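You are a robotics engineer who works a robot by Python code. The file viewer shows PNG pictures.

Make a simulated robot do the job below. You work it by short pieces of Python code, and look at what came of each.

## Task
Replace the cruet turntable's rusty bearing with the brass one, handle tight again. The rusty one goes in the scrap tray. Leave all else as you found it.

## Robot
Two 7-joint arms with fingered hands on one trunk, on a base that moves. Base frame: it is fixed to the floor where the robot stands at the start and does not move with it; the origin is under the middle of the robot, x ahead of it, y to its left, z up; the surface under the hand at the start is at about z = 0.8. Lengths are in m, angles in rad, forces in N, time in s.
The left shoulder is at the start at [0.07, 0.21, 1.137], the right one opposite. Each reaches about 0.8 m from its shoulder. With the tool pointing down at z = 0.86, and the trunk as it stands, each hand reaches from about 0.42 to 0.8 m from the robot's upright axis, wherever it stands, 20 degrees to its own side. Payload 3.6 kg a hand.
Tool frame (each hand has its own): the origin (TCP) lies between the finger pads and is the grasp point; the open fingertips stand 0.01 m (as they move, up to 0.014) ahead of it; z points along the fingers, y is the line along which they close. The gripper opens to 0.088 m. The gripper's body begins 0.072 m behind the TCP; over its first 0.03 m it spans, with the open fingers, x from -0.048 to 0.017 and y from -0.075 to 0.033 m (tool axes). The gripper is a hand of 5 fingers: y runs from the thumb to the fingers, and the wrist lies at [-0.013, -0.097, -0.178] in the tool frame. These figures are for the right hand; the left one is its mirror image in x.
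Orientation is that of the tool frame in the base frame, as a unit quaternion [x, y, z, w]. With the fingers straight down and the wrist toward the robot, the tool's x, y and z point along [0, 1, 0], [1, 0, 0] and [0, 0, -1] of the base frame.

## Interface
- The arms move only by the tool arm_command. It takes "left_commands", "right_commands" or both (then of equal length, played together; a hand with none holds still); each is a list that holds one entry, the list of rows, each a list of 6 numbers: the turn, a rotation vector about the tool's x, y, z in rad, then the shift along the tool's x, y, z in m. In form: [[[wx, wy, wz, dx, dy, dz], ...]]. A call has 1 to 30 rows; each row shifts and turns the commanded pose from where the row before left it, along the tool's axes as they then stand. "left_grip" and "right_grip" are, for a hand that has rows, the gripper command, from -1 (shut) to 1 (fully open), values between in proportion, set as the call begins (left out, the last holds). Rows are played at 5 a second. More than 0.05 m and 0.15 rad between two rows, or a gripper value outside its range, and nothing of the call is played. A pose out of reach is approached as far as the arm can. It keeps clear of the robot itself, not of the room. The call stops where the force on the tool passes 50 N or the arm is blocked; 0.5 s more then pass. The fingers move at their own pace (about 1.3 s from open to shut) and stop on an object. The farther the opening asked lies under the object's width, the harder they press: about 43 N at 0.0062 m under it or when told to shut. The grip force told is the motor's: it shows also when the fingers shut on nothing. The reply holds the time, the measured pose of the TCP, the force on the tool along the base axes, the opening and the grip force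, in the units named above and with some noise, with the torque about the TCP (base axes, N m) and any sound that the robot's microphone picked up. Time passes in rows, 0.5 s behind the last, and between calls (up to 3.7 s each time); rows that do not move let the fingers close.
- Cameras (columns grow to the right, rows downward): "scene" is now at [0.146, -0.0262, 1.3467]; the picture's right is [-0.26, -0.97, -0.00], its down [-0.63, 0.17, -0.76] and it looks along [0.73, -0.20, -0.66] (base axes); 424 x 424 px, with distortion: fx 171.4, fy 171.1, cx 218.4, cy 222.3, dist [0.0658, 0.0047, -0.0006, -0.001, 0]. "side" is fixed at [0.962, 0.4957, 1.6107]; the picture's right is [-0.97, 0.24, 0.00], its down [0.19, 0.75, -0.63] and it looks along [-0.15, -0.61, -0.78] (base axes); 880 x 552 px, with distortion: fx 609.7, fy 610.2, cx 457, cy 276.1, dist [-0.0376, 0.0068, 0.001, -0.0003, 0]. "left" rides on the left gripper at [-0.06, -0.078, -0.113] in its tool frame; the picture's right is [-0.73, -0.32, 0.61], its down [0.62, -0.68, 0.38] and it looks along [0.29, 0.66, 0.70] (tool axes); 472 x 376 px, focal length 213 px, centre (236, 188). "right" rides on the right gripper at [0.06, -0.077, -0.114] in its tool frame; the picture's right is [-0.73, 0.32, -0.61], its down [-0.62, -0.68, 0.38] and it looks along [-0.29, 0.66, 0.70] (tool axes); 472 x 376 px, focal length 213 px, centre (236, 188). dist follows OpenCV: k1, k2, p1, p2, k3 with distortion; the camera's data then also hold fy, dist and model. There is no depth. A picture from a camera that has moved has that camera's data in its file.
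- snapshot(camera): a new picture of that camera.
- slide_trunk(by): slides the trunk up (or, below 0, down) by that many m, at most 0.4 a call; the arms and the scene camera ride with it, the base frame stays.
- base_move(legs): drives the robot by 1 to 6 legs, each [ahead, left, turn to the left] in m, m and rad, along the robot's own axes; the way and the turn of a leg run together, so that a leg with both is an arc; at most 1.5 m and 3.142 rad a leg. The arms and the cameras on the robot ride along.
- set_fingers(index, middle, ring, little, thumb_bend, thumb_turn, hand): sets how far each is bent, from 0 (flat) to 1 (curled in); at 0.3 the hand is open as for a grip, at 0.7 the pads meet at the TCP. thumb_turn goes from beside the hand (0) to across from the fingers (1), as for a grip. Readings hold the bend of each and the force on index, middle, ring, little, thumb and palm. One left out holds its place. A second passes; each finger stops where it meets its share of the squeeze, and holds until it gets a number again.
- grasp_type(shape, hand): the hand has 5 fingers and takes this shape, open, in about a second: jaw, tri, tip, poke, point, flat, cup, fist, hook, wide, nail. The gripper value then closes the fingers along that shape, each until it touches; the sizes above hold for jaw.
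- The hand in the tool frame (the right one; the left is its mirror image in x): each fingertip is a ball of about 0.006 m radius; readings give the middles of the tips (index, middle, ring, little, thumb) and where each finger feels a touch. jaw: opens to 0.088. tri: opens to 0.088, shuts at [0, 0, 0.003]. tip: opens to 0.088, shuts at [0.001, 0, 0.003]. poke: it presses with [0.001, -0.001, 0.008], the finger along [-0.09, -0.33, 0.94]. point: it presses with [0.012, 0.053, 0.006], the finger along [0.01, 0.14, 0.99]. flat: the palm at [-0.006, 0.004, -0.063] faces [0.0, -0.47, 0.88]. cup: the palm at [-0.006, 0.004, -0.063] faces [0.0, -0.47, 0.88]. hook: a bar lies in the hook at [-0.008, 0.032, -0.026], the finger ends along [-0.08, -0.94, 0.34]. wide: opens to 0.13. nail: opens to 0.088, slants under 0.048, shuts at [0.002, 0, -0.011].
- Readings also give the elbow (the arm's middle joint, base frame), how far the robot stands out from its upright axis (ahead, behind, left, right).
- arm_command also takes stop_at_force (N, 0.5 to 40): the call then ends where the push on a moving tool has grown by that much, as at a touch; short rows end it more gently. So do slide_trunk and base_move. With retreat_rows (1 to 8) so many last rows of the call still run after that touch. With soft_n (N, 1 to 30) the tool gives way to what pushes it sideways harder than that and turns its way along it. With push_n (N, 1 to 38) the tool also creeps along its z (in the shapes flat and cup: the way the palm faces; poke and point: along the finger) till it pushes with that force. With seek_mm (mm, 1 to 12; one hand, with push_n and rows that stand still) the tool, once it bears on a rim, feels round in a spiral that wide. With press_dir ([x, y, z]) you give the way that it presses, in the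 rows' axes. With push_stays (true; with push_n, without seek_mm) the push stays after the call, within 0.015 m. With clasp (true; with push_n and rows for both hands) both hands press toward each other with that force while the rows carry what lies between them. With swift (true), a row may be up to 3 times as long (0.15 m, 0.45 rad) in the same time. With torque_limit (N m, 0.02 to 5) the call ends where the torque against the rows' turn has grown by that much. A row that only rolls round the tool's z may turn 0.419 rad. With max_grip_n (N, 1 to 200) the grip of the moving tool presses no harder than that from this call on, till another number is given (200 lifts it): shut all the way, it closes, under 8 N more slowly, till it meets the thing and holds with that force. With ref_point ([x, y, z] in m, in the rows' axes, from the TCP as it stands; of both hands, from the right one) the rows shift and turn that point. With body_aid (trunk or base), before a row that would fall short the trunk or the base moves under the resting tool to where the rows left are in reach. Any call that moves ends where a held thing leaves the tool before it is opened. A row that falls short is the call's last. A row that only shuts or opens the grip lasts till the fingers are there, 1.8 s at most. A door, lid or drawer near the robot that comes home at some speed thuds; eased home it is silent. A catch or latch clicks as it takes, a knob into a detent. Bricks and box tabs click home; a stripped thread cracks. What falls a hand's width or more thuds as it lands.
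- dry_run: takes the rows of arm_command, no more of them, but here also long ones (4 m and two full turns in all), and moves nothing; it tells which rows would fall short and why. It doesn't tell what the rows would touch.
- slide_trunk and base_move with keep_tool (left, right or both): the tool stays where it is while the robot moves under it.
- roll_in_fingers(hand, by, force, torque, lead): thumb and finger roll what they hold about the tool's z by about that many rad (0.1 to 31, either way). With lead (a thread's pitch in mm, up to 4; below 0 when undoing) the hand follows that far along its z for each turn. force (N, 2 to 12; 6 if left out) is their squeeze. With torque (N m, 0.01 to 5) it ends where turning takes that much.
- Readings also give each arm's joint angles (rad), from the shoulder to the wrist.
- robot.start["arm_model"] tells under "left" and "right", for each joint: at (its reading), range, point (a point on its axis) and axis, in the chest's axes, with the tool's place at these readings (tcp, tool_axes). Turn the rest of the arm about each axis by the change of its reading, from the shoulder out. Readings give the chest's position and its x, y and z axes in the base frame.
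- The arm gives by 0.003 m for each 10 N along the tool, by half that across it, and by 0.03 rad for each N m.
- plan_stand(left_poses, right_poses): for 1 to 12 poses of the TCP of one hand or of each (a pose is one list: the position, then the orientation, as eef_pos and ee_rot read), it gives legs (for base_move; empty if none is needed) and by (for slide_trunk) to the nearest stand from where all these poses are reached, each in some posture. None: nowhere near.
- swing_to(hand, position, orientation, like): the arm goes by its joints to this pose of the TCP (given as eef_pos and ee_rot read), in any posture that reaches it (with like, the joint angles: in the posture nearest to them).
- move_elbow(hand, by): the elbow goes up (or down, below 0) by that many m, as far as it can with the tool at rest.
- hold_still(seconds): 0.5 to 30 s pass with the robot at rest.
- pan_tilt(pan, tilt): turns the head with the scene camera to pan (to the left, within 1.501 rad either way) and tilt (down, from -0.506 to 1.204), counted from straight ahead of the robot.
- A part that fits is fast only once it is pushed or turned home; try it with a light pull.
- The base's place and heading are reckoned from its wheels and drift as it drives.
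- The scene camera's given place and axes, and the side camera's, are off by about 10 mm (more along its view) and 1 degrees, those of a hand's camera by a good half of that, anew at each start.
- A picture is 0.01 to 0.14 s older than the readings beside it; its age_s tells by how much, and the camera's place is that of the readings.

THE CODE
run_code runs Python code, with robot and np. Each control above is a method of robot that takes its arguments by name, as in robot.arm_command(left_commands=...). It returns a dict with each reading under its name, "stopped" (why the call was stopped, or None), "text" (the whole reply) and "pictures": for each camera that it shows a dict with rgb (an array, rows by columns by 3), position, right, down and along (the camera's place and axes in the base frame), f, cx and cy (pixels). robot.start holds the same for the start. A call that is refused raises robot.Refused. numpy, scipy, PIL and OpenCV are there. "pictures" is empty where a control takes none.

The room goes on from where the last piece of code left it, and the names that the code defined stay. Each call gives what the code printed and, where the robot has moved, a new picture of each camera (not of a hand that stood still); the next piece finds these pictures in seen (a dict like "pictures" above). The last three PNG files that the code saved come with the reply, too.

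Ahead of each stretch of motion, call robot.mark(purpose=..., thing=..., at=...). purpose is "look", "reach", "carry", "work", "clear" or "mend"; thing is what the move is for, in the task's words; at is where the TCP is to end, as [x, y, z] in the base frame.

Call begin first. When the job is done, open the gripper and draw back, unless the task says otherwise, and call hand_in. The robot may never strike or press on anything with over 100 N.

Request:
begin()

```text
The code runs in /workdir/runs/start0.
time_s: 0.0
left_eef_pos: [0.5784, 0.0161, 1.125]
left_ee_rot: [0.707, 0.707, 0.0, -0.002]
left_contact_force: [0.0, 0.4, -0.2]
left_torque: [-0.02, -0.01, -0.04]
left_opening: 0.0876
left_finger_force: 0.0
left_shape: jaw
left_bend: [0.3, 0.3, 0.3, 0.3, 0.3, 0.97]
left_finger forces: [0.0, 0.0, 0.1, 0.0, 0.0, 0.0]
left_fingertips: [[-0.005, 0.0489, 0.0021], [0.0093, 0.0499, 0.0034], [0.0232, 0.05, -0.0002], [0.0362, 0.048, -0.0164], [0.0004, -0.0504, 0.001]]
left_joint angles: [2.019, 0.335, -1.653, 1.499, 1.391, -1.412, 1.187]
left_elbow: [0.3413, 0.283, 1.2623]
right_eef_pos: [0.4163, -0.387, 0.9818]
right_ee_rot: [0.707, 0.707, 0.001, -0.001]
right_contact_force: [0.3, 0.2, -0.9]
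right_torque: [0.01, 0.01, -0.02]
right_opening: 0.0873
right_finger_force: 0.0
right_shape: jaw
right_bend: [0.3, 0.3, 0.3, 0.3, 0.3, 0.97]
right_finger forces: [0.0, 0.1, 0.0, 0.0, 0.0, 0.1]
right_fingertips: [[0.0048, 0.0491, 0.0014], [-0.0088, 0.0502, 0.0039], [-0.0228, 0.0506, -0.0004], [-0.0358, 0.0482, -0.0155], [-0.0006, -0.0495, 0.0011]]
right_joint angles: [-0.072, 2.492, -0.475, 2.246, 1.314, -0.108, 1.052]
right_elbow: [0.1123, -0.4053, 1.3678]
trunk travel left (down, up): [-0.673, 0.267]
robot x, y, heading: [-0.0007, 0.0003, -0.002]
stands out: [0.642, 0.267, 0.347, 0.479]
chest position: [0.0038, -0.0007, 1.1376]
chest axes: [[1.0, 0.0, -0.0025], [0.0, 1.0, 0.0011], [0.0025, -0.0011, 1.0]]
head pan, tilt: [-0.262, 0.712]
at 0 s; pictures: scene, right, left, side
```

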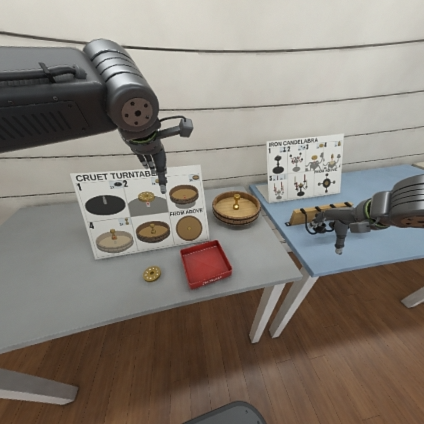

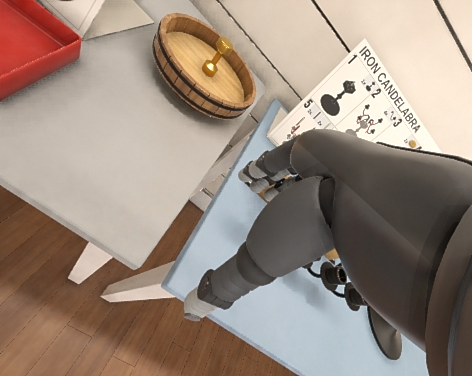

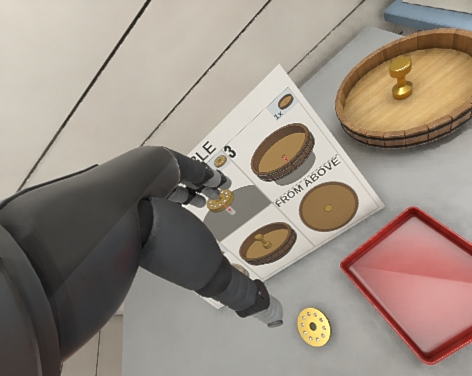

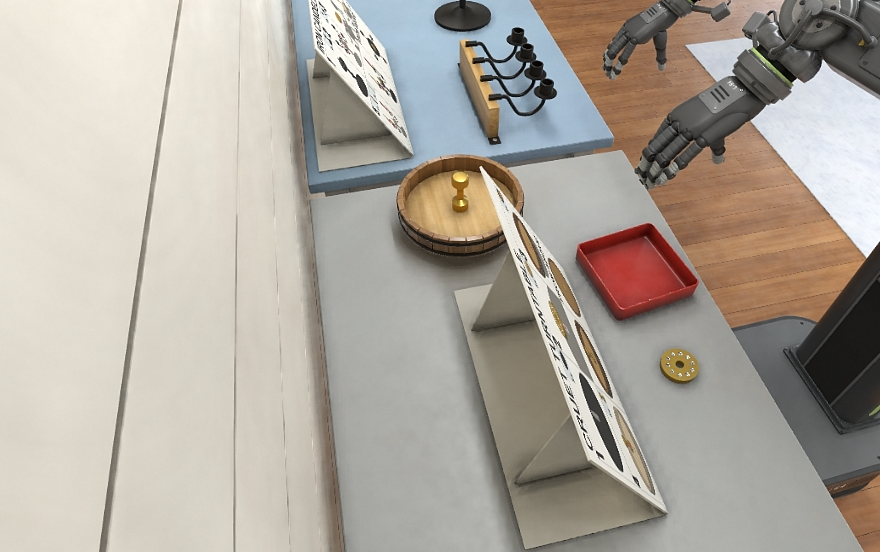

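```python
from PIL import Image
import cv2, json
print(robot.start.keys())
P=robot.start['pictures']
for k,v in P.items():
    print(k,{a:(b if a!='rgb' else b.shape) for a,b in v.items()})
def crop(p,box,s,name):
    rgb=p['rgb'] if isinstance(p,dict) else p
    im=Image.fromarray(rgb.astype(np.uint8)).crop(box)
    im=im.resize((int(im.width*s),int(im.height*s)),Image.BICUBIC); im.save(name); return im
crop(P['scene'],(60,150,280,300),5,'a.png')
crop(P['left'],(170,20,472,376),3,'b.png')
crop(P['side'],(380,130,720,400),3.5,'c.png')
print(robot.start['arm_model'])
```

```text
dict_keys(['stopped', 'text', 'time_s', 'left_eef_pos', 'left_ee_rot', 'left_contact_force', 'left_torque', 'left_opening', 'left_finger_force', 'left_shape', 'left_bend', 'left_finger forces', 'left_fingertips', 'left_joint angles', 'left_elbow', 'right_eef_pos', 'right_ee_rot', 'right_contact_force', 'right_torque', 'right_opening', 'right_finger_force', 'right_shape', 'right_bend', 'right_finger forces', 'right_fingertips', 'right_joint angles', 'right_elbow', 'trunk travel left (down, up)', 'robot x, y, heading', 'stands out', 'chest position', 'chest axes', 'head pan, tilt', 'pictures', 'arm_model'])
scene {'position': array([ 0.146 , -0.0262,  1.3467]), 'right': array([-2.584e-01, -9.660e-01, -4.000e-04]), 'down': array([-0.6328,  0.1695, -0.7555]), 'along': array([ 0.7299, -0.195 , -0.6552]), 'f': 171.4, 'cx': 218.4, 'cy': 222.3, 'fy': 171.1, 'dist': array([ 0.0658,  0.0047, -0.0006, -0.001 ,  0.    ]), 'model': 'radial', 'age_s': 0.02, 'rgb': (424, 424, 3)}
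right {'position': array([ 0.3398, -0.3273,  1.0959]), 'right': array([ 0.3216, -0.7278,  0.6058]), 'down': array([-0.6824, -0.6216, -0.3847]), 'along': array([ 0.6565, -0.2896, -0.6966]), 'f': 213.3, 'cx': 236.0, 'cy': 188.0, 'age_s': 0.047, 'rgb': (376, 472, 3)}
left {'position': array([ 0.5025, -0.0462,  1.2387]), 'right': array([-0.3246, -0.7255, -0.6068]), 'down': array([-0.6818,  0.6241, -0.3816]), 'along': array([ 0.6556,  0.2899, -0.6972]), 'f': 213.3, 'cx': 236.0, 'cy': 188.0, 'age_s': 0.03, 'rgb': (376, 472, 3)}
side {'position': array([0.962 , 0.4957, 1.6107]), 'right': array([-0.9711,  0.2387,  0.    ]), 'down': array([ 0.1852,  0.7536, -0.6307]), 'along': array([-0.1505, -0.6124, -0.7761]), 'f': 609.7, 'cx': 457.0, 'cy': 276.1, 'fy': 610.2, 'dist': array([-0.0376,  0.0068,  0.001 , -0.0003,  0.    ]), 'model': 'radial', 'age_s': 0.075, 'rgb': (552, 880, 3)}
{'left': {'at': [2.01935, 0.33441, -1.65335, 1.49941, 1.3919, -1.41215, 1.18752], 'range': [[-1.15192, 2.96706], [-0.40143, 2.56563], [-2.56563, 2.56563], [0.03491, 2.51327], [-2.86234, 2.86234], [-1.41372, 1.41372], [-3.00197, 3.00197]], 'point': [[0.0672, 0.1436, 0.0002], [0.0672, 0.2115, 0.0001], [0.1454, 0.2417, 0.038], [0.3376, 0.2849, 0.1283], [0.3979, 0.2111, 0.1493], [0.4752, 0.0298, 0.1688], [0.5085, 0.0298, 0.125]], 'axis': [[0.0, -1.0, 0.0011], [-0.4359, 0.001, 0.9], [-0.8501, -0.3287, -0.4114], [0.41, 0.077, -0.9088], [-0.3902, 0.9154, -0.0985], [-0.7382, -0.375, -0.5607], [-0.6049, 0.0003, 0.7963]], 'slides': [False, False, False, False, False, False, False], 'tcp': [0.5728, 0.0171, -0.0086], 'tool_axes': [[-0.0007, 1.0, -0.001], [1.0, 0.0007, 0.0039], [0.0039, -0.001, -1.0]]}, 'right': {'at': [-0.07086, 2.49285, -0.47421, 2.24606, 1.31353, -0.10751, 1.05208], 'range': [[-1.15192, 2.96706], [-0.40143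, 2.56563], [-2.56563, 2.56563], [0.03491, 2.51327], [-2.86234, 2.86234], [-1.41372, 1.41372], [-3.00197, 3.00197]], 'point': [[0.0672, -0.1412, 0.0005], [0.0672, -0.2091, 0.0005], [0.0722, -0.2646, 0.0738], [0.1092, -0.4048, 0.2348], [0.1862, -0.4165, 0.176], [0.3137, -0.3981, 0.0257], [0.347, -0.3981, -0.0181]], 'axis': [[0.0, -1.0, 0.0011], [-0.9977, 0.0001, 0.0683], [0.0545, -0.6033, 0.7956], [0.4924, 0.7094, 0.5043], [0.644, 0.0928, -0.7594], [0.6915, -0.4952, 0.5259], [0.6052, -0.0004, -0.7961]], 'slides': [False, False, False, False, False, False, False], 'tcp': [0.4114, -0.3856, -0.1518], 'tool_axes': [[-0.0003, 1.0, -0.0008], [1.0, 0.0003, 0.0042], [0.0042, -0.0008, -1.0]]}}
at 0 s; pictures: a.png, b.png, c.png
```

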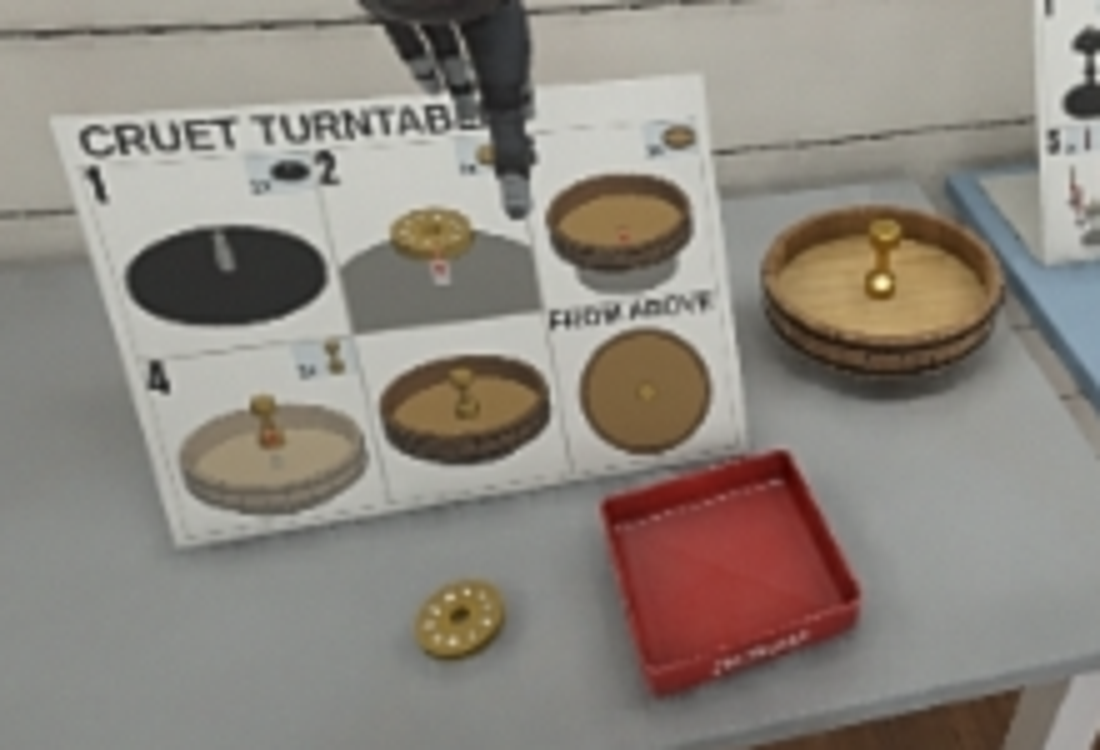

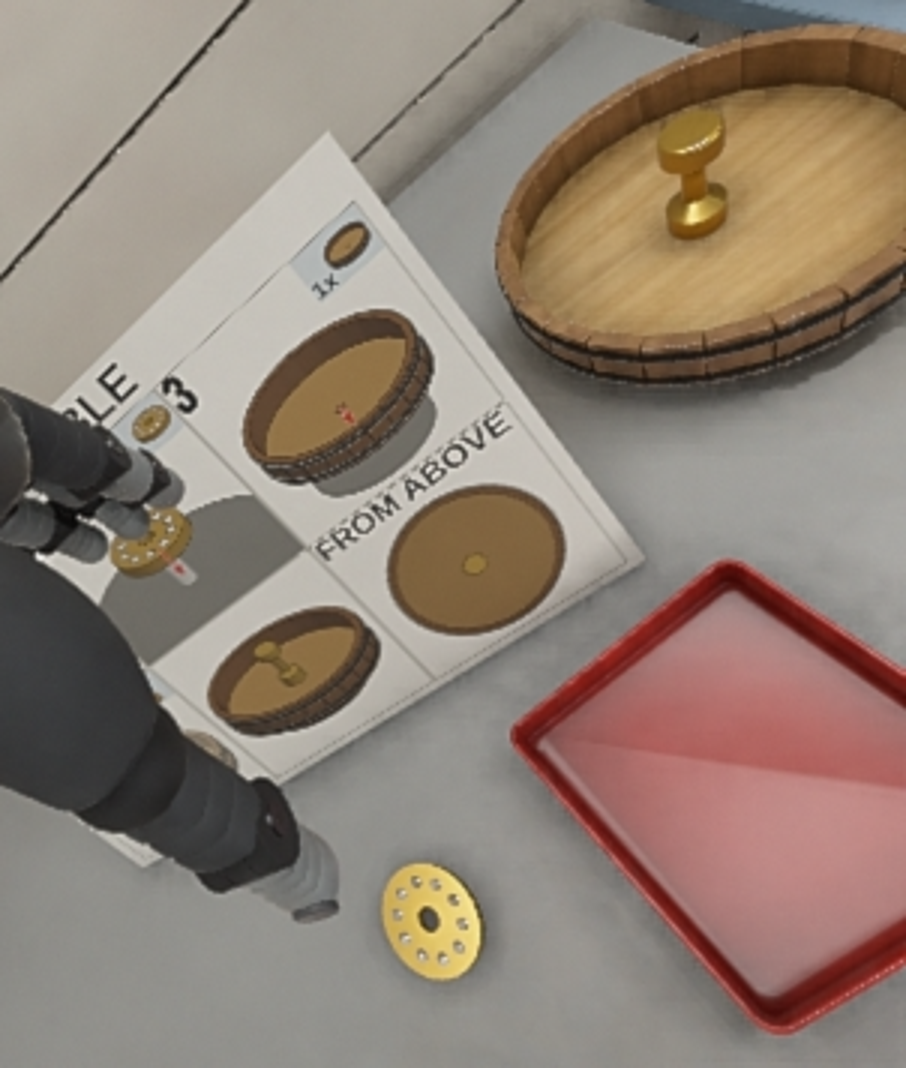

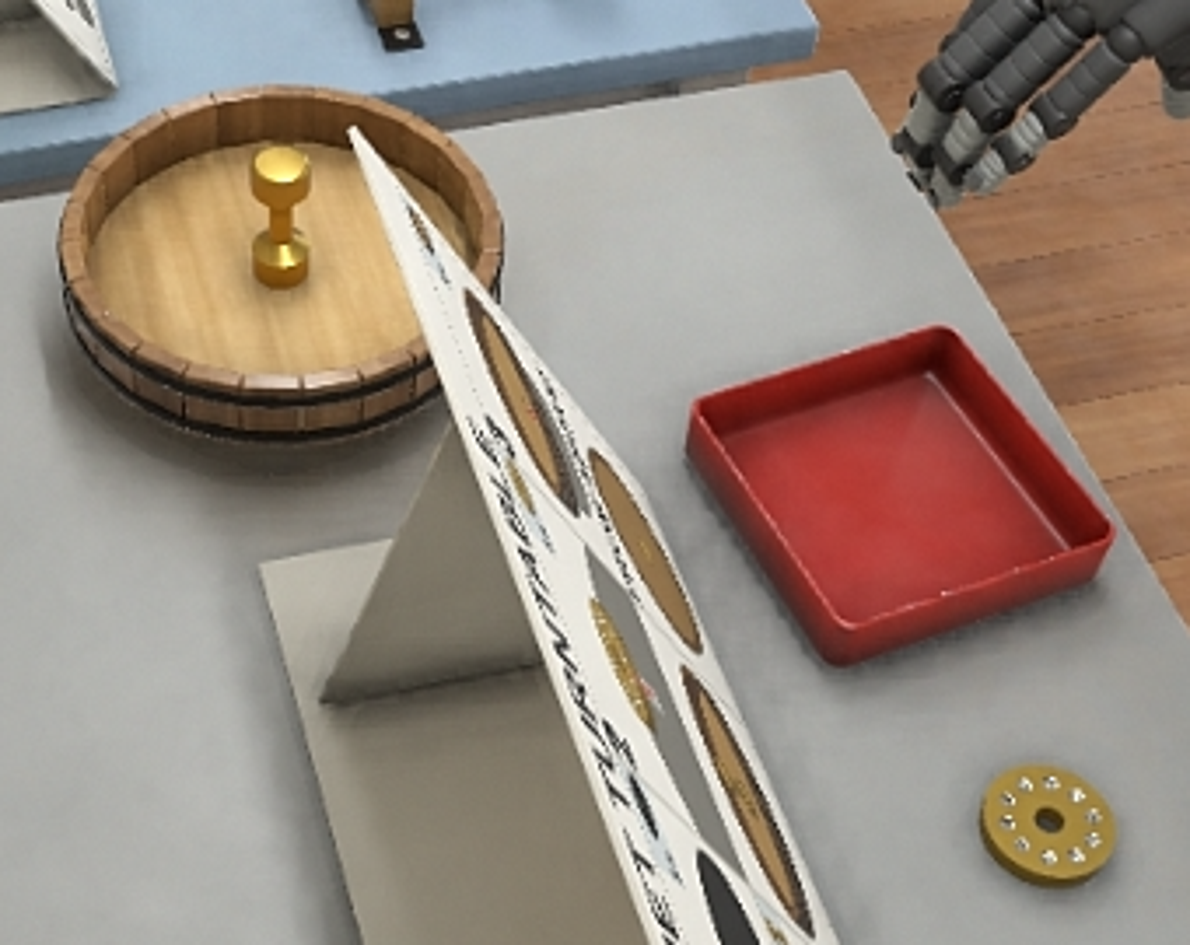

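```python
def snap(cam,n=1):
    ims=[];p=None
    for i in range(n):
        r=robot.snapshot(camera=cam); p=r['pictures'][cam]; ims.append(p['rgb'].astype(float))
    p=dict(p); p['rgb']=np.clip(np.mean(ims,0),0,255).astype(np.uint8); return p
S={c:snap(c,6) for c in ['scene','left','right','side']}
def ray(p,u,v):
    K=np.array([[p['f'],0,p['cx']],[0,p.get('fy',p['f']),p['cy']],[0,0,1.]])
    d=np.array(p.get('dist',np.zeros(5)),float)
    x=cv2.undistortPointsIter(np.array([[[u,v]]],float),K,d,None,None,(cv2.TERM_CRITERIA_COUNT,30,0))[0,0]
    r=np.array(p['right'])*x[0]+np.array(p['down'])*x[1]+np.array(p['along'])
    return np.array(p['position'],float),r/np.linalg.norm(r)
def proj(p,X):
    X=np.atleast_2d(np.array(X,float))-np.array(p['position'])
    c=np.stack([X@p['right'],X@p['down'],X@p['along']],1)
    K=np.array([[p['f'],0,p['cx']],[0,p.get('fy',p['f']),p['cy']],[0,0,1.]])
    d=np.array(p.get('dist',np.zeros(5)),float)
    return cv2.projectPoints(c,np.zeros(3),np.zeros(3),K,d)[0][:,0]
def tri(obs):
    A=np.zeros((3,3));b=np.zeros(3);R=[]
    for p,u,v in obs:
        o,r=ray(p,u,v);M=np.eye(3)-np.outer(r,r);A+=M;b+=M@o;R.append((o,M))
    X=np.linalg.solve(A,b)
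    return X,[round(float(np.linalg.norm(M@(X-o))),4) for o,M in R]
def onz(p,u,v,z):
    o,r=ray(p,u,v);return o+r*(z-o[2])/r[2]
from PIL import ImageDraw
def gcrop(p,box,s,name,step=10,pts=None):
    rgb=p['rgb'] if isinstance(p,dict) else p
    im=Image.fromarray(rgb.astype(np.uint8)).crop(box)
    im=im.resize((int(im.width*s),int(im.height*s)),Image.BICUBIC)
    d=ImageDraw.Draw(im)
    if step:
        for x in range((box[0]//step+1)*step,box[2],step):
            X=(x-box[0]+.5)*s; d.line([(X,0),(X,8)],fill=(0,0,255)); d.text((X+2,8),str(x),fill=(0,0,255))
        for y in range((box[1]//step+1)*step,box[3],step):
            Y=(y-box[1]+.5)*s; d.line([(0,Y),(8,Y)],fill=(0,0,255)); d.text((10,Y-4),str(y),fill=(0,0,255))
    if pts is not None:
        for u,v in pts:
            X=(u-box[0]+.5)*s;Y=(v-box[1]+.5)*s; d.ellipse([X-1.5,Y-1.5,X+1.5,Y+1.5],fill=(0,255,0))
    if name: im.save(name)
    return im
gcrop(S['scene'],(65,160,215,265),8,'a.png')
gcrop(S['right'],(140,0,280,130),8,'b.png')
gcrop(S['left'],(325,15,472,160),8,'c.png')
```

```text
at 0 s; pictures: a.png, b.png, c.png
```

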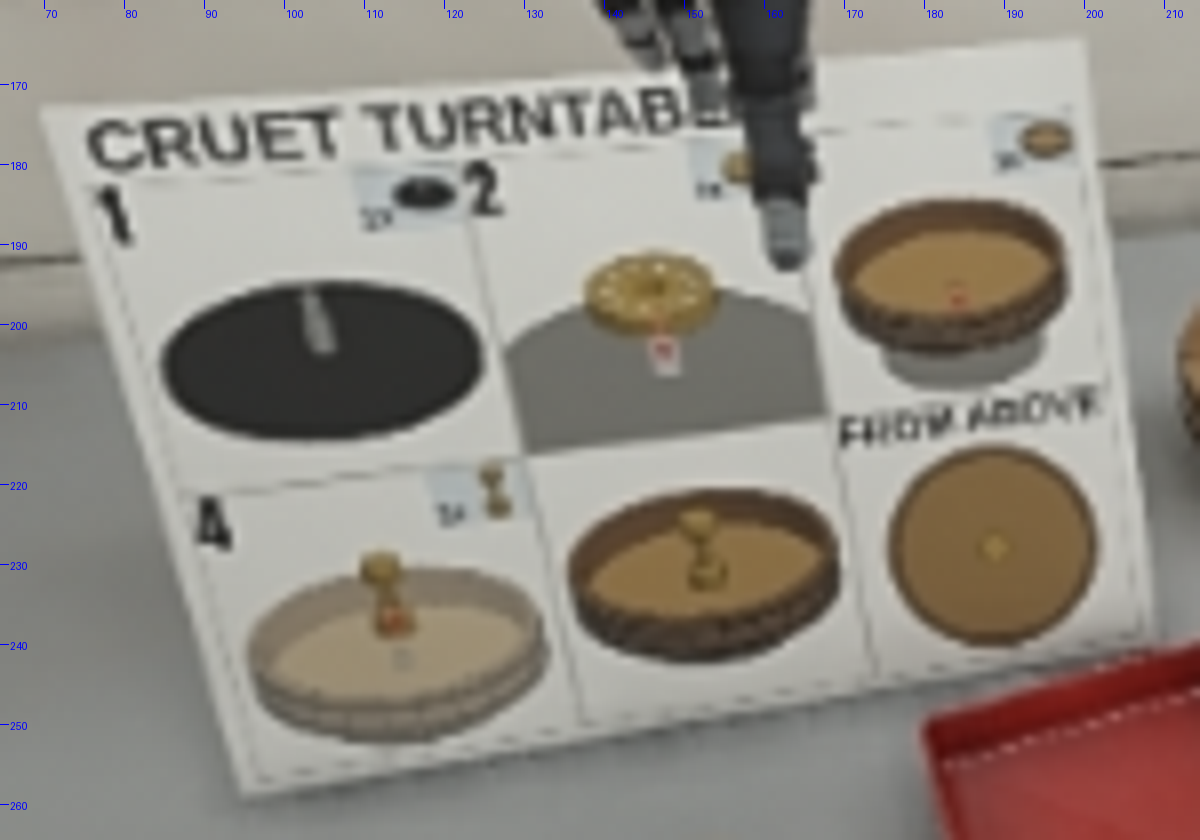

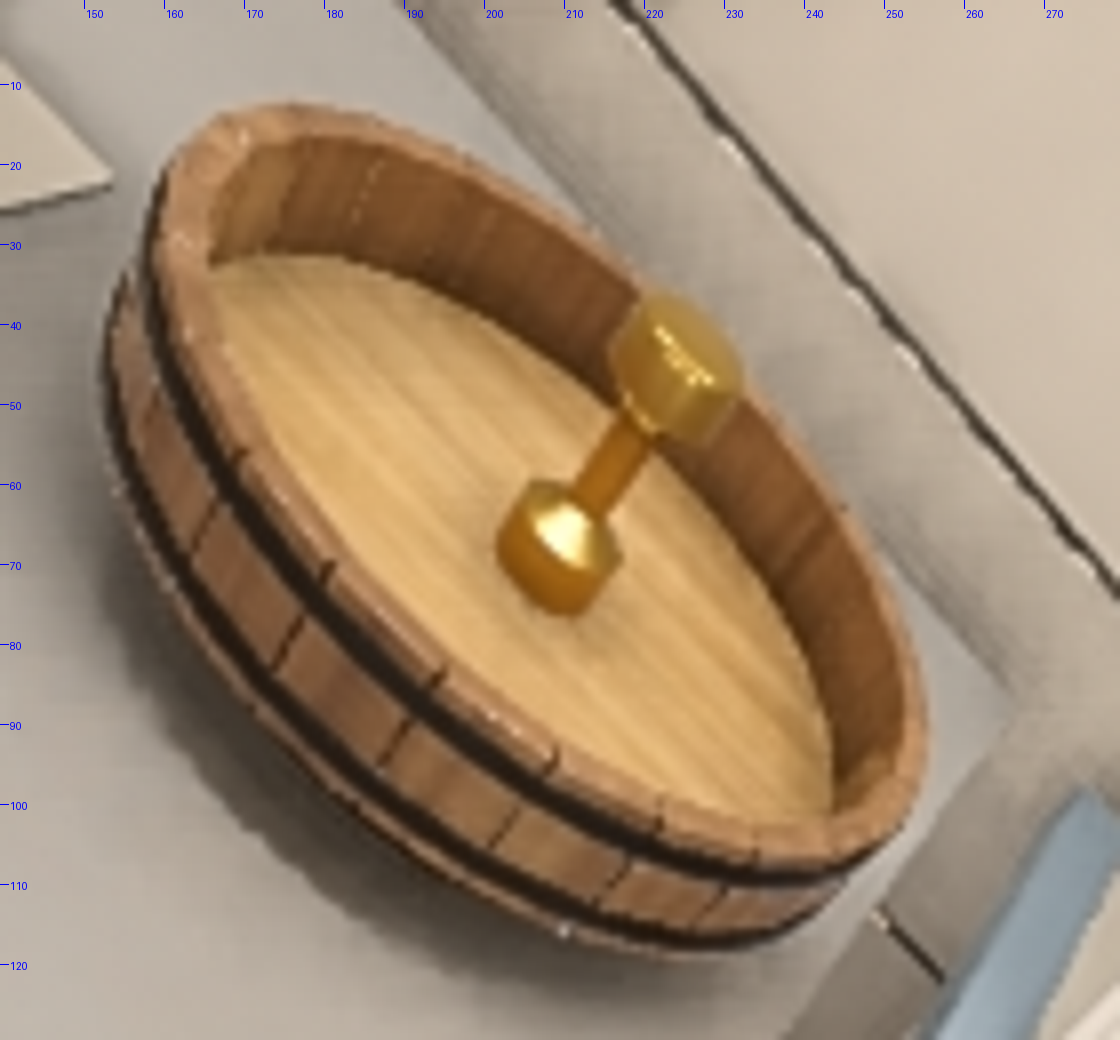

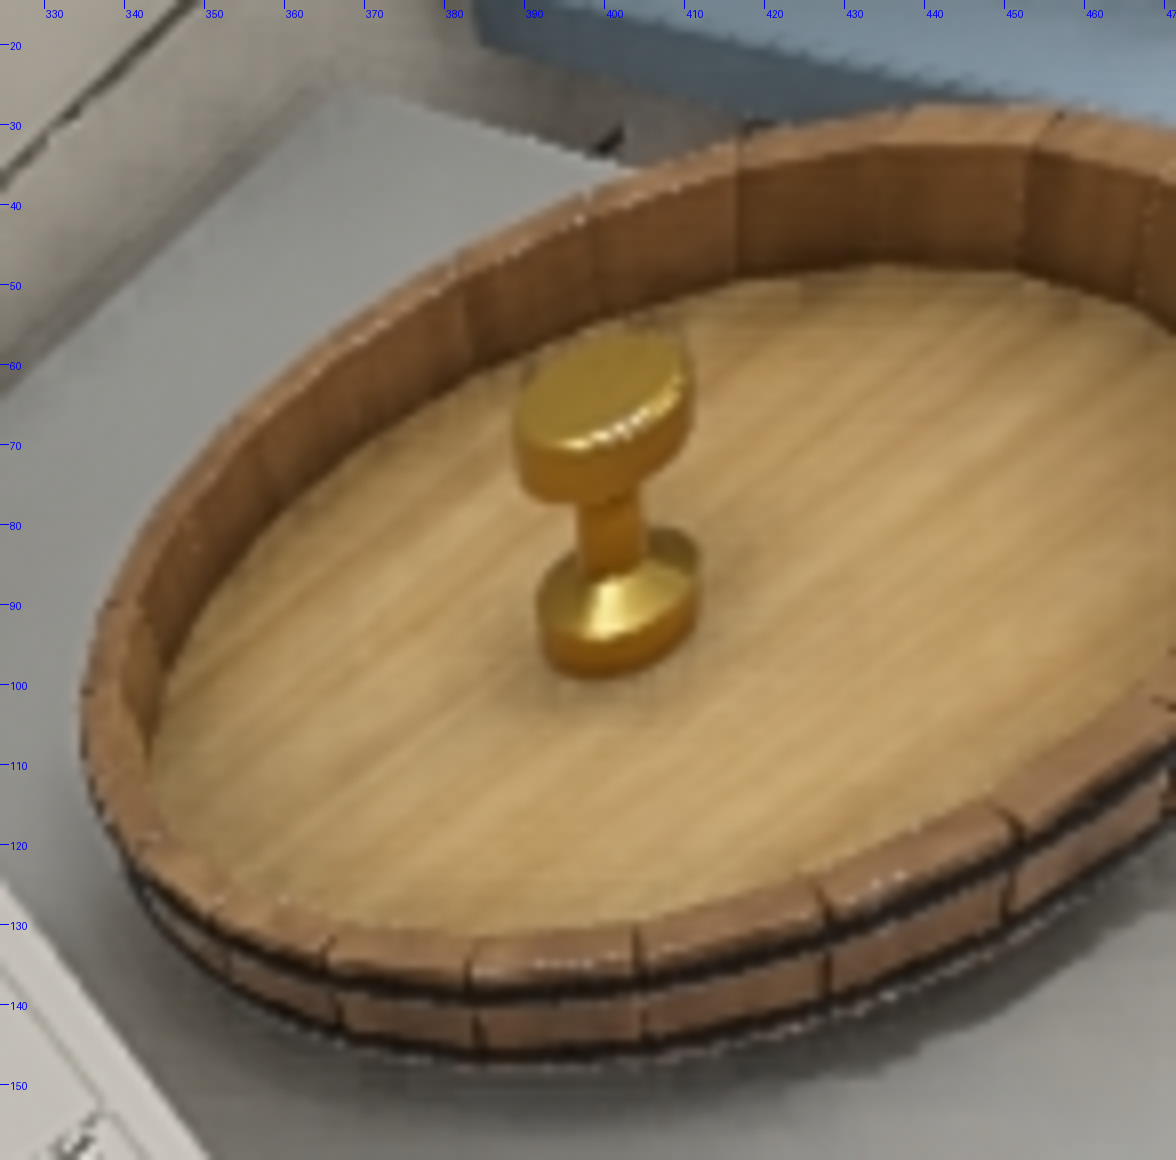

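```python
gcrop(S['side'],(390,145,535,270),8,'a.png')
gcrop(S['scene'],(135,180,275,300),8,'b.png')
gcrop(S['left'],(285,195,472,376),6,'c.png')
```

```text
at 0 s; pictures: a.png, b.png, c.png
```

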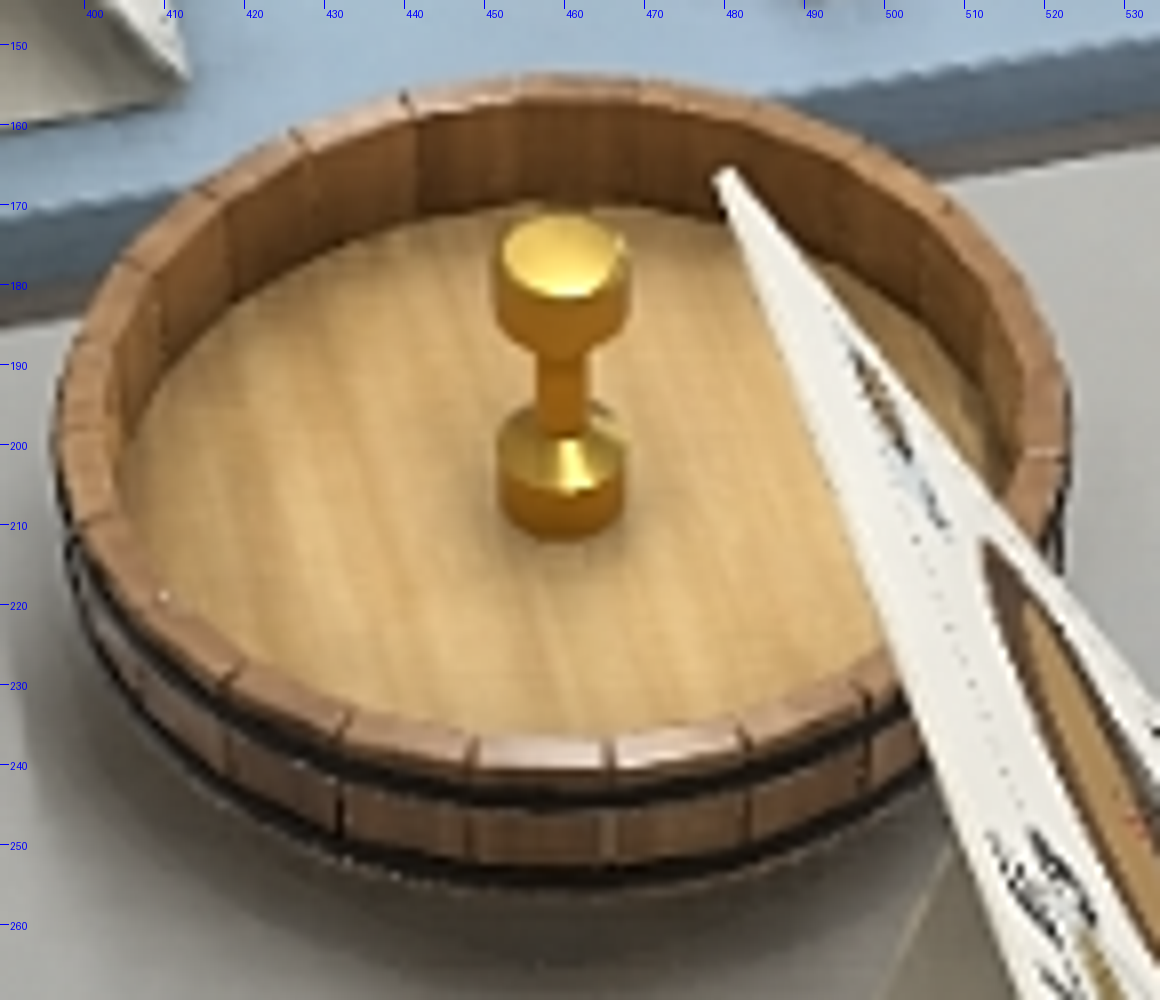

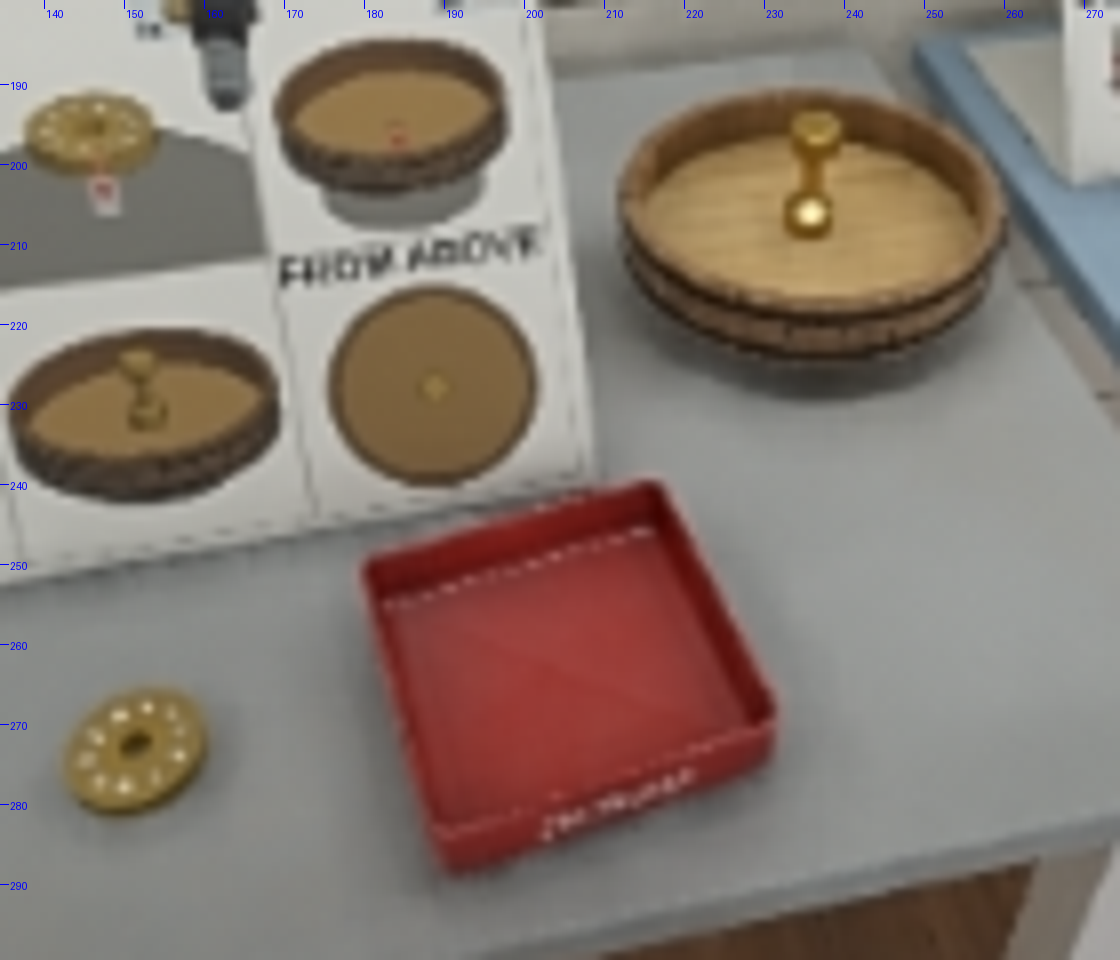

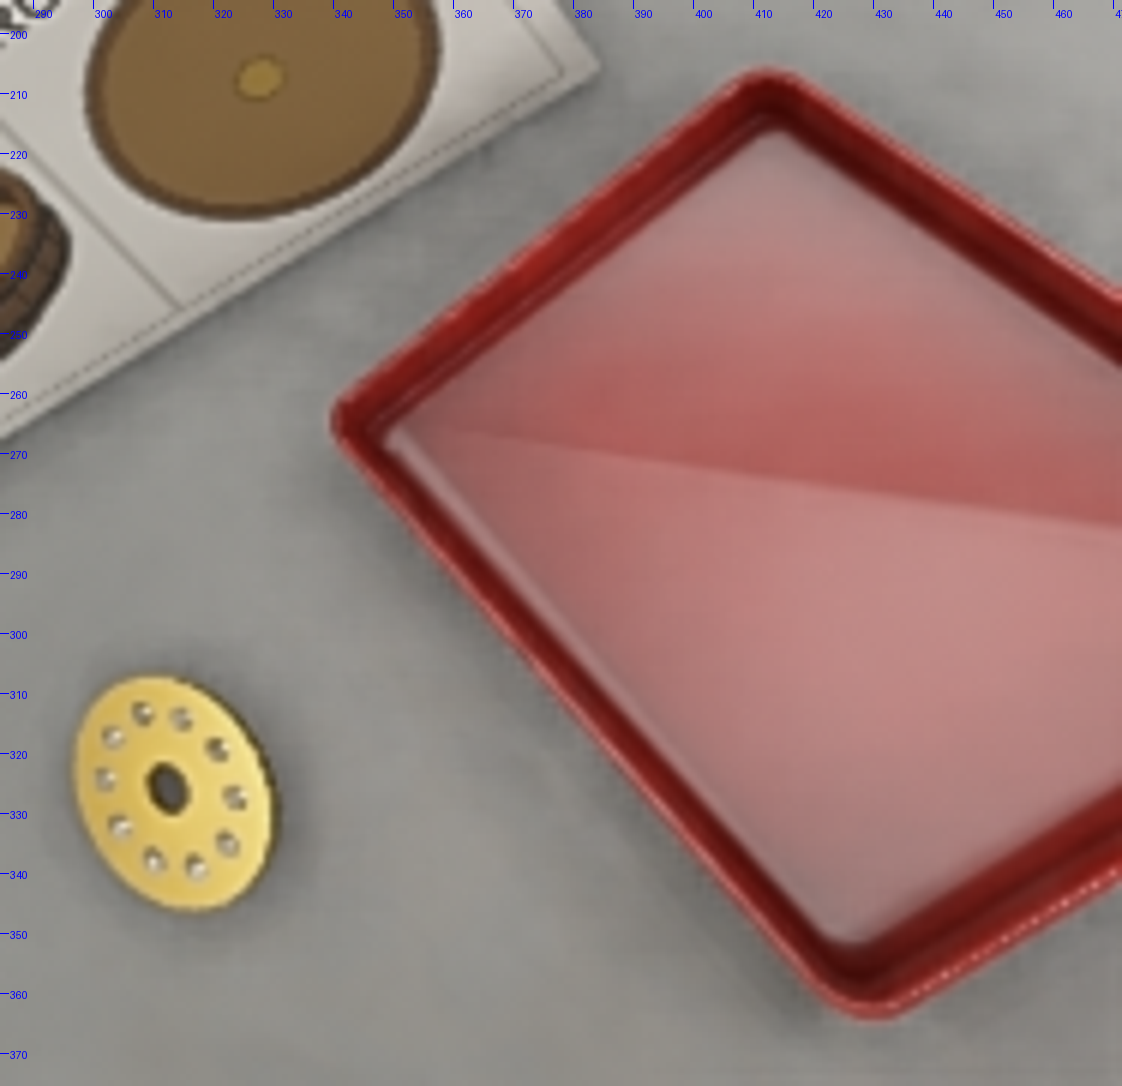

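```python
gcrop(S['side'],(565,210,720,395),6,'a.png')
gcrop(S['right'],(0,0,170,130),6,'b.png')
gcrop(S['side'],(280,0,880,552),2,'c.png',step=50)
```

```text
at 0 s; pictures: a.png, b.png, c.png
```

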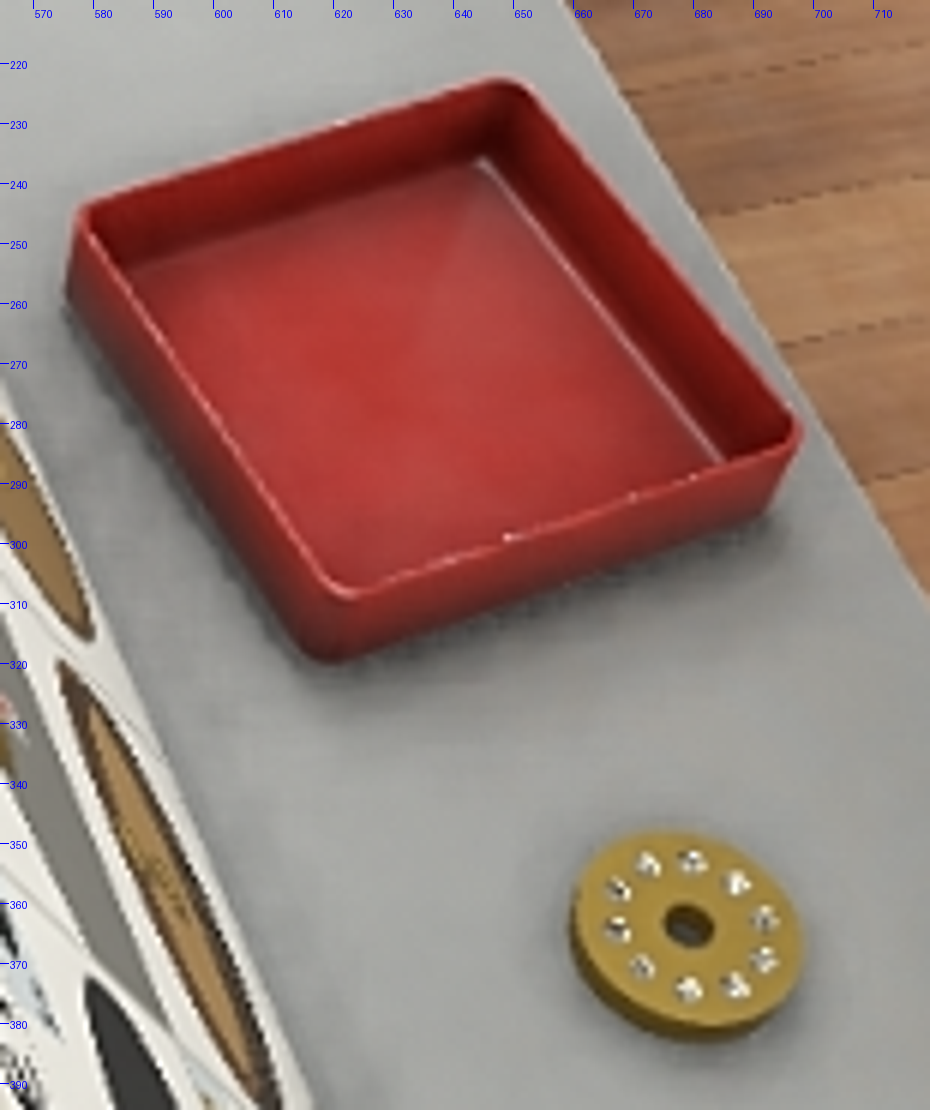

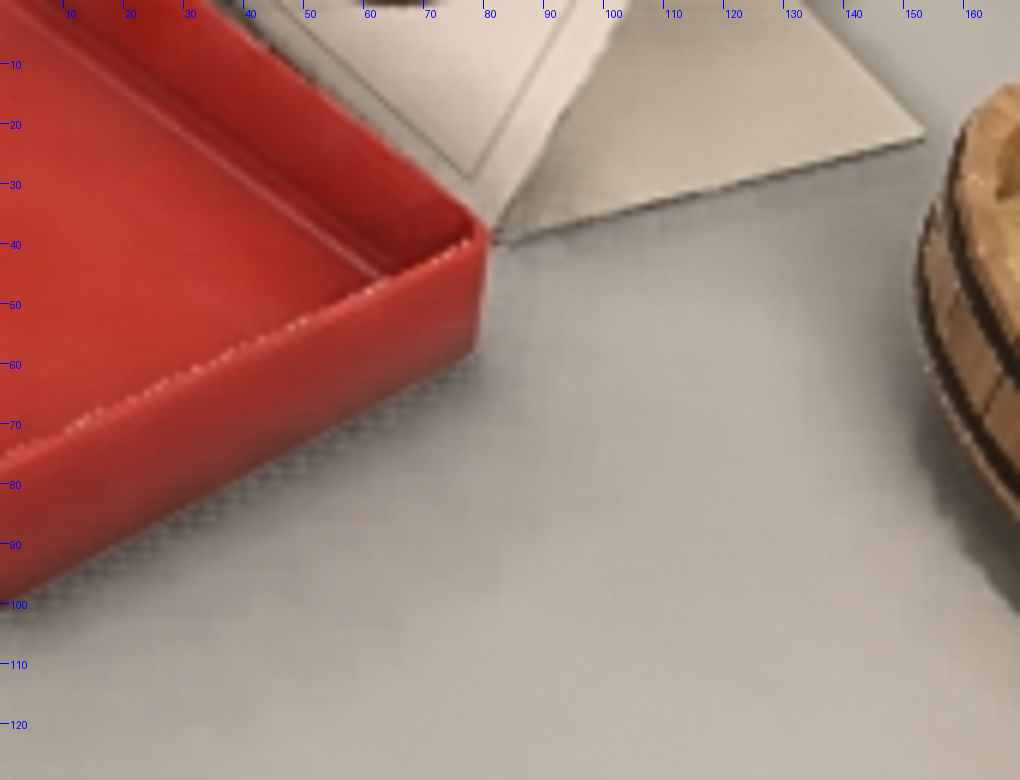

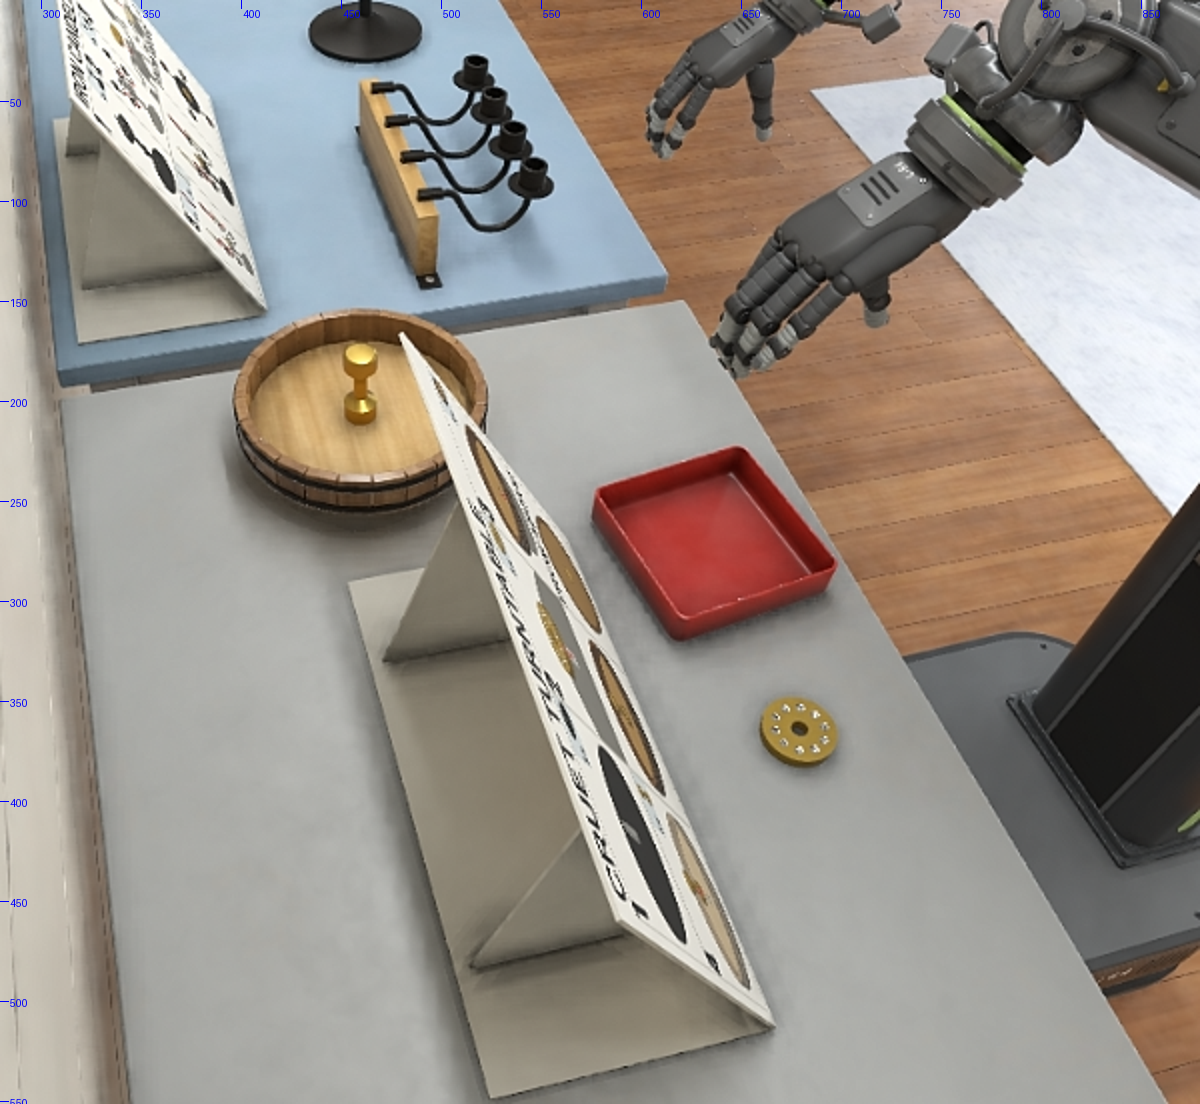

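```python
from scipy.optimize import least_squares
from scipy.spatial.transform import Rotation as Rot
obs={
'htop':dict(side=(459.6,176.4),scene=(236.5,194.6),right=(226.0,42.3),left=(399.8,63.0)),
'brg':dict(side=(679.2,363.7),scene=(151.4,272.2),left=(312.4,325.8)),
'r1':dict(side=(578,244.5),scene=(216.3,240.2),left=(412,206.3),right=(80,38)),
'r2':dict(side=(621,308.5),scene=(180.2,250),left=(340,263.5)),
'r3':dict(side=(697.5,281.5),scene=(189,283.2),left=(429.5,363.5)),
'r4':dict(side=(650,223),scene=(231,269.5)),
'cTR':dict(side=(480,165.7),scene=(200,164.3),left=(279.5,63.5)),
'cBR':dict(scene=(208.7,239.5),left=(384.5,205.5)),
'cTL':dict(side=(589,459),scene=(69.5,172.8)),
'cBL':dict(side=(666,513),scene=(94.5,259.3),left=(219.5,308)),
'tFR':dict(side=(310,199.5),left=(366,25),scene=(243,185.5),right=(267,87)),
'cbase':dict(side=(453.5,290),right=(153.5,21.8)),
}
for k,o in obs.items(): print(k,*tri([(S[c],*uv) for c,uv in o.items()]))
cams=['scene','side','left','right']
def adj(p,x):
    q=dict(p);R=Rot.from_rotvec(x[3:6]).as_matrix()
    q['position']=np.array(p['position'])+x[:3]
    for a in ['right','down','along']: q[a]=R@np.array(p[a])
    return q
keys=list(obs)
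X0=np.concatenate([np.zeros(24)]+[tri([(S[c],*uv) for c,uv in obs[k].items()])[0] for k in keys])
def res(x):
    C={c:adj(S[c],x[6*i:6*i+6]) for i,c in enumerate(cams)};r=[]
    for j,k in enumerate(keys):
        for c,uv in obs[k].items(): r+=list((proj(C[c],x[24+3*j:27+3*j])[0]-uv)/0.6)
    for i,c in enumerate(cams):
        s=1 if i<2 else .55
        r+=list(x[6*i:6*i+3]/(.007*s))+list(x[6*i+3:6*i+6]/(.012*s))
    return np.array(r)
sol=least_squares(res,X0,loss='soft_l1')
np.set_printoptions(precision=4,suppress=True,linewidth=160)
print(sol.x[:24].reshape(4,6)); print(np.round(res(sol.x),1))
C={c:adj(S[c],sol.x[6*i:6*i+6]) for i,c in enumerate(cams)}
for j,k in enumerate(keys): print(k,sol.x[24+3*j:27+3*j])
gcrop(S['scene'],(270,240,350,320),8,'a.png');gcrop(S['right'],(100,240,180,320),8,'b.png')
```

```text
htop [ 0.77271656 -0.26577415  0.92108288] [0.0059, 0.0165, 0.0069, 0.0059]
brg [0.53299519 0.11196416 0.82354274] [0.0088, 0.0034, 0.0058]
r1 [ 0.60164668 -0.13116809  0.84507682] [0.0056, 0.008, 0.007, 0.0014]
r2 [0.58660544 0.00910805 0.84620732] [0.0083, 0.0055, 0.0049]
r3 [ 0.44587022 -0.00794809  0.8457877 ] [0.0074, 0.0027, 0.0065]
r4 [ 0.45650532 -0.15012322  0.84378989] [0.0042, 0.0042]
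cTR [ 0.78222728 -0.11441516  1.07386879] [0.0066, 0.0134, 0.0069]
cBR [ 0.63959923 -0.11102156  0.81639557] [0.0046, 0.0046]
cTL [0.79806891 0.30606989 1.08237899] [0.0078, 0.0078]
cBL [0.64701984 0.30649527 0.81520753] [0.0096, 0.0055, 0.0093]
tFR [ 1.03515156 -0.40066402  0.80983861] [0.0116, 0.0104, 0.0227, 0.0056]
cbase [ 0.82021898 -0.11064035  0.80959664] [0.0017, 0.0017]
[[ 0.0106  0.0018 -0.019  -0.0008  0.0012  0.018 ]
 [ 0.0007  0.0019 -0.0024 -0.0048 -0.0163 -0.0061]
 [-0.0016  0.001   0.0029  0.0054  0.0043 -0.003 ]
 [-0.0005 -0.0025  0.0004  0.0006 -0.0011  0.001 ]]
[ 0.4 -0.   0.2  1.2  0.8  0.1 -0.5  0.  -0.1 -0.1 -1.  -0.   0.3 -0.1  0.1  0.2 -0.4 -1.4  0.2 -0.5 -0.4  0.2 -0.7 -0.1 -0.6 -0.5  0.2  0.9  0.3 -0.4  0.5
  1.1 -0.3 -0.2  0.1  0.1  0.1 -0.1  0.1  0.2 -0.1  0.2 -0.  -0.3  0.4 -0.1 -0.1  0.1 -0.  -0.  -0.1  0.1 -0.1  0.1  1.5 -0.2 -0.4  0.6 -0.4 -0.3  1.4  0.1
 -1.2 -0.1 -1.  -0.5  0.3  0.3  0.5 -0.1  1.5  0.3 -2.7 -0.1  0.1  1.5  0.1  0.3 -0.3 -0.4 -1.4 -0.5 -0.4  0.3  0.8  0.8  0.6 -0.4 -0.1 -0.6  0.1  0.1 -0.2
  0.2]
htop [ 0.778  -0.263   0.9143]
brg [0.5361 0.1169 0.8128]
r1 [ 0.6069 -0.1272  0.8382]
r2 [0.5906 0.0136 0.8358]
r3 [ 0.4474 -0.0049  0.8353]
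r4 [ 0.4649 -0.1446  0.8355]
cTR [ 0.787  -0.1098  1.0663]
cBR [ 0.6383 -0.1043  0.8111]
cTL [0.7992 0.3093 1.0662]
cBL [0.6507 0.312  0.8034]
tFR [ 1.0416 -0.3961  0.8046]
cbase [ 0.8291 -0.1104  0.807 ]
at 0 s; pictures: a.png, b.png
```

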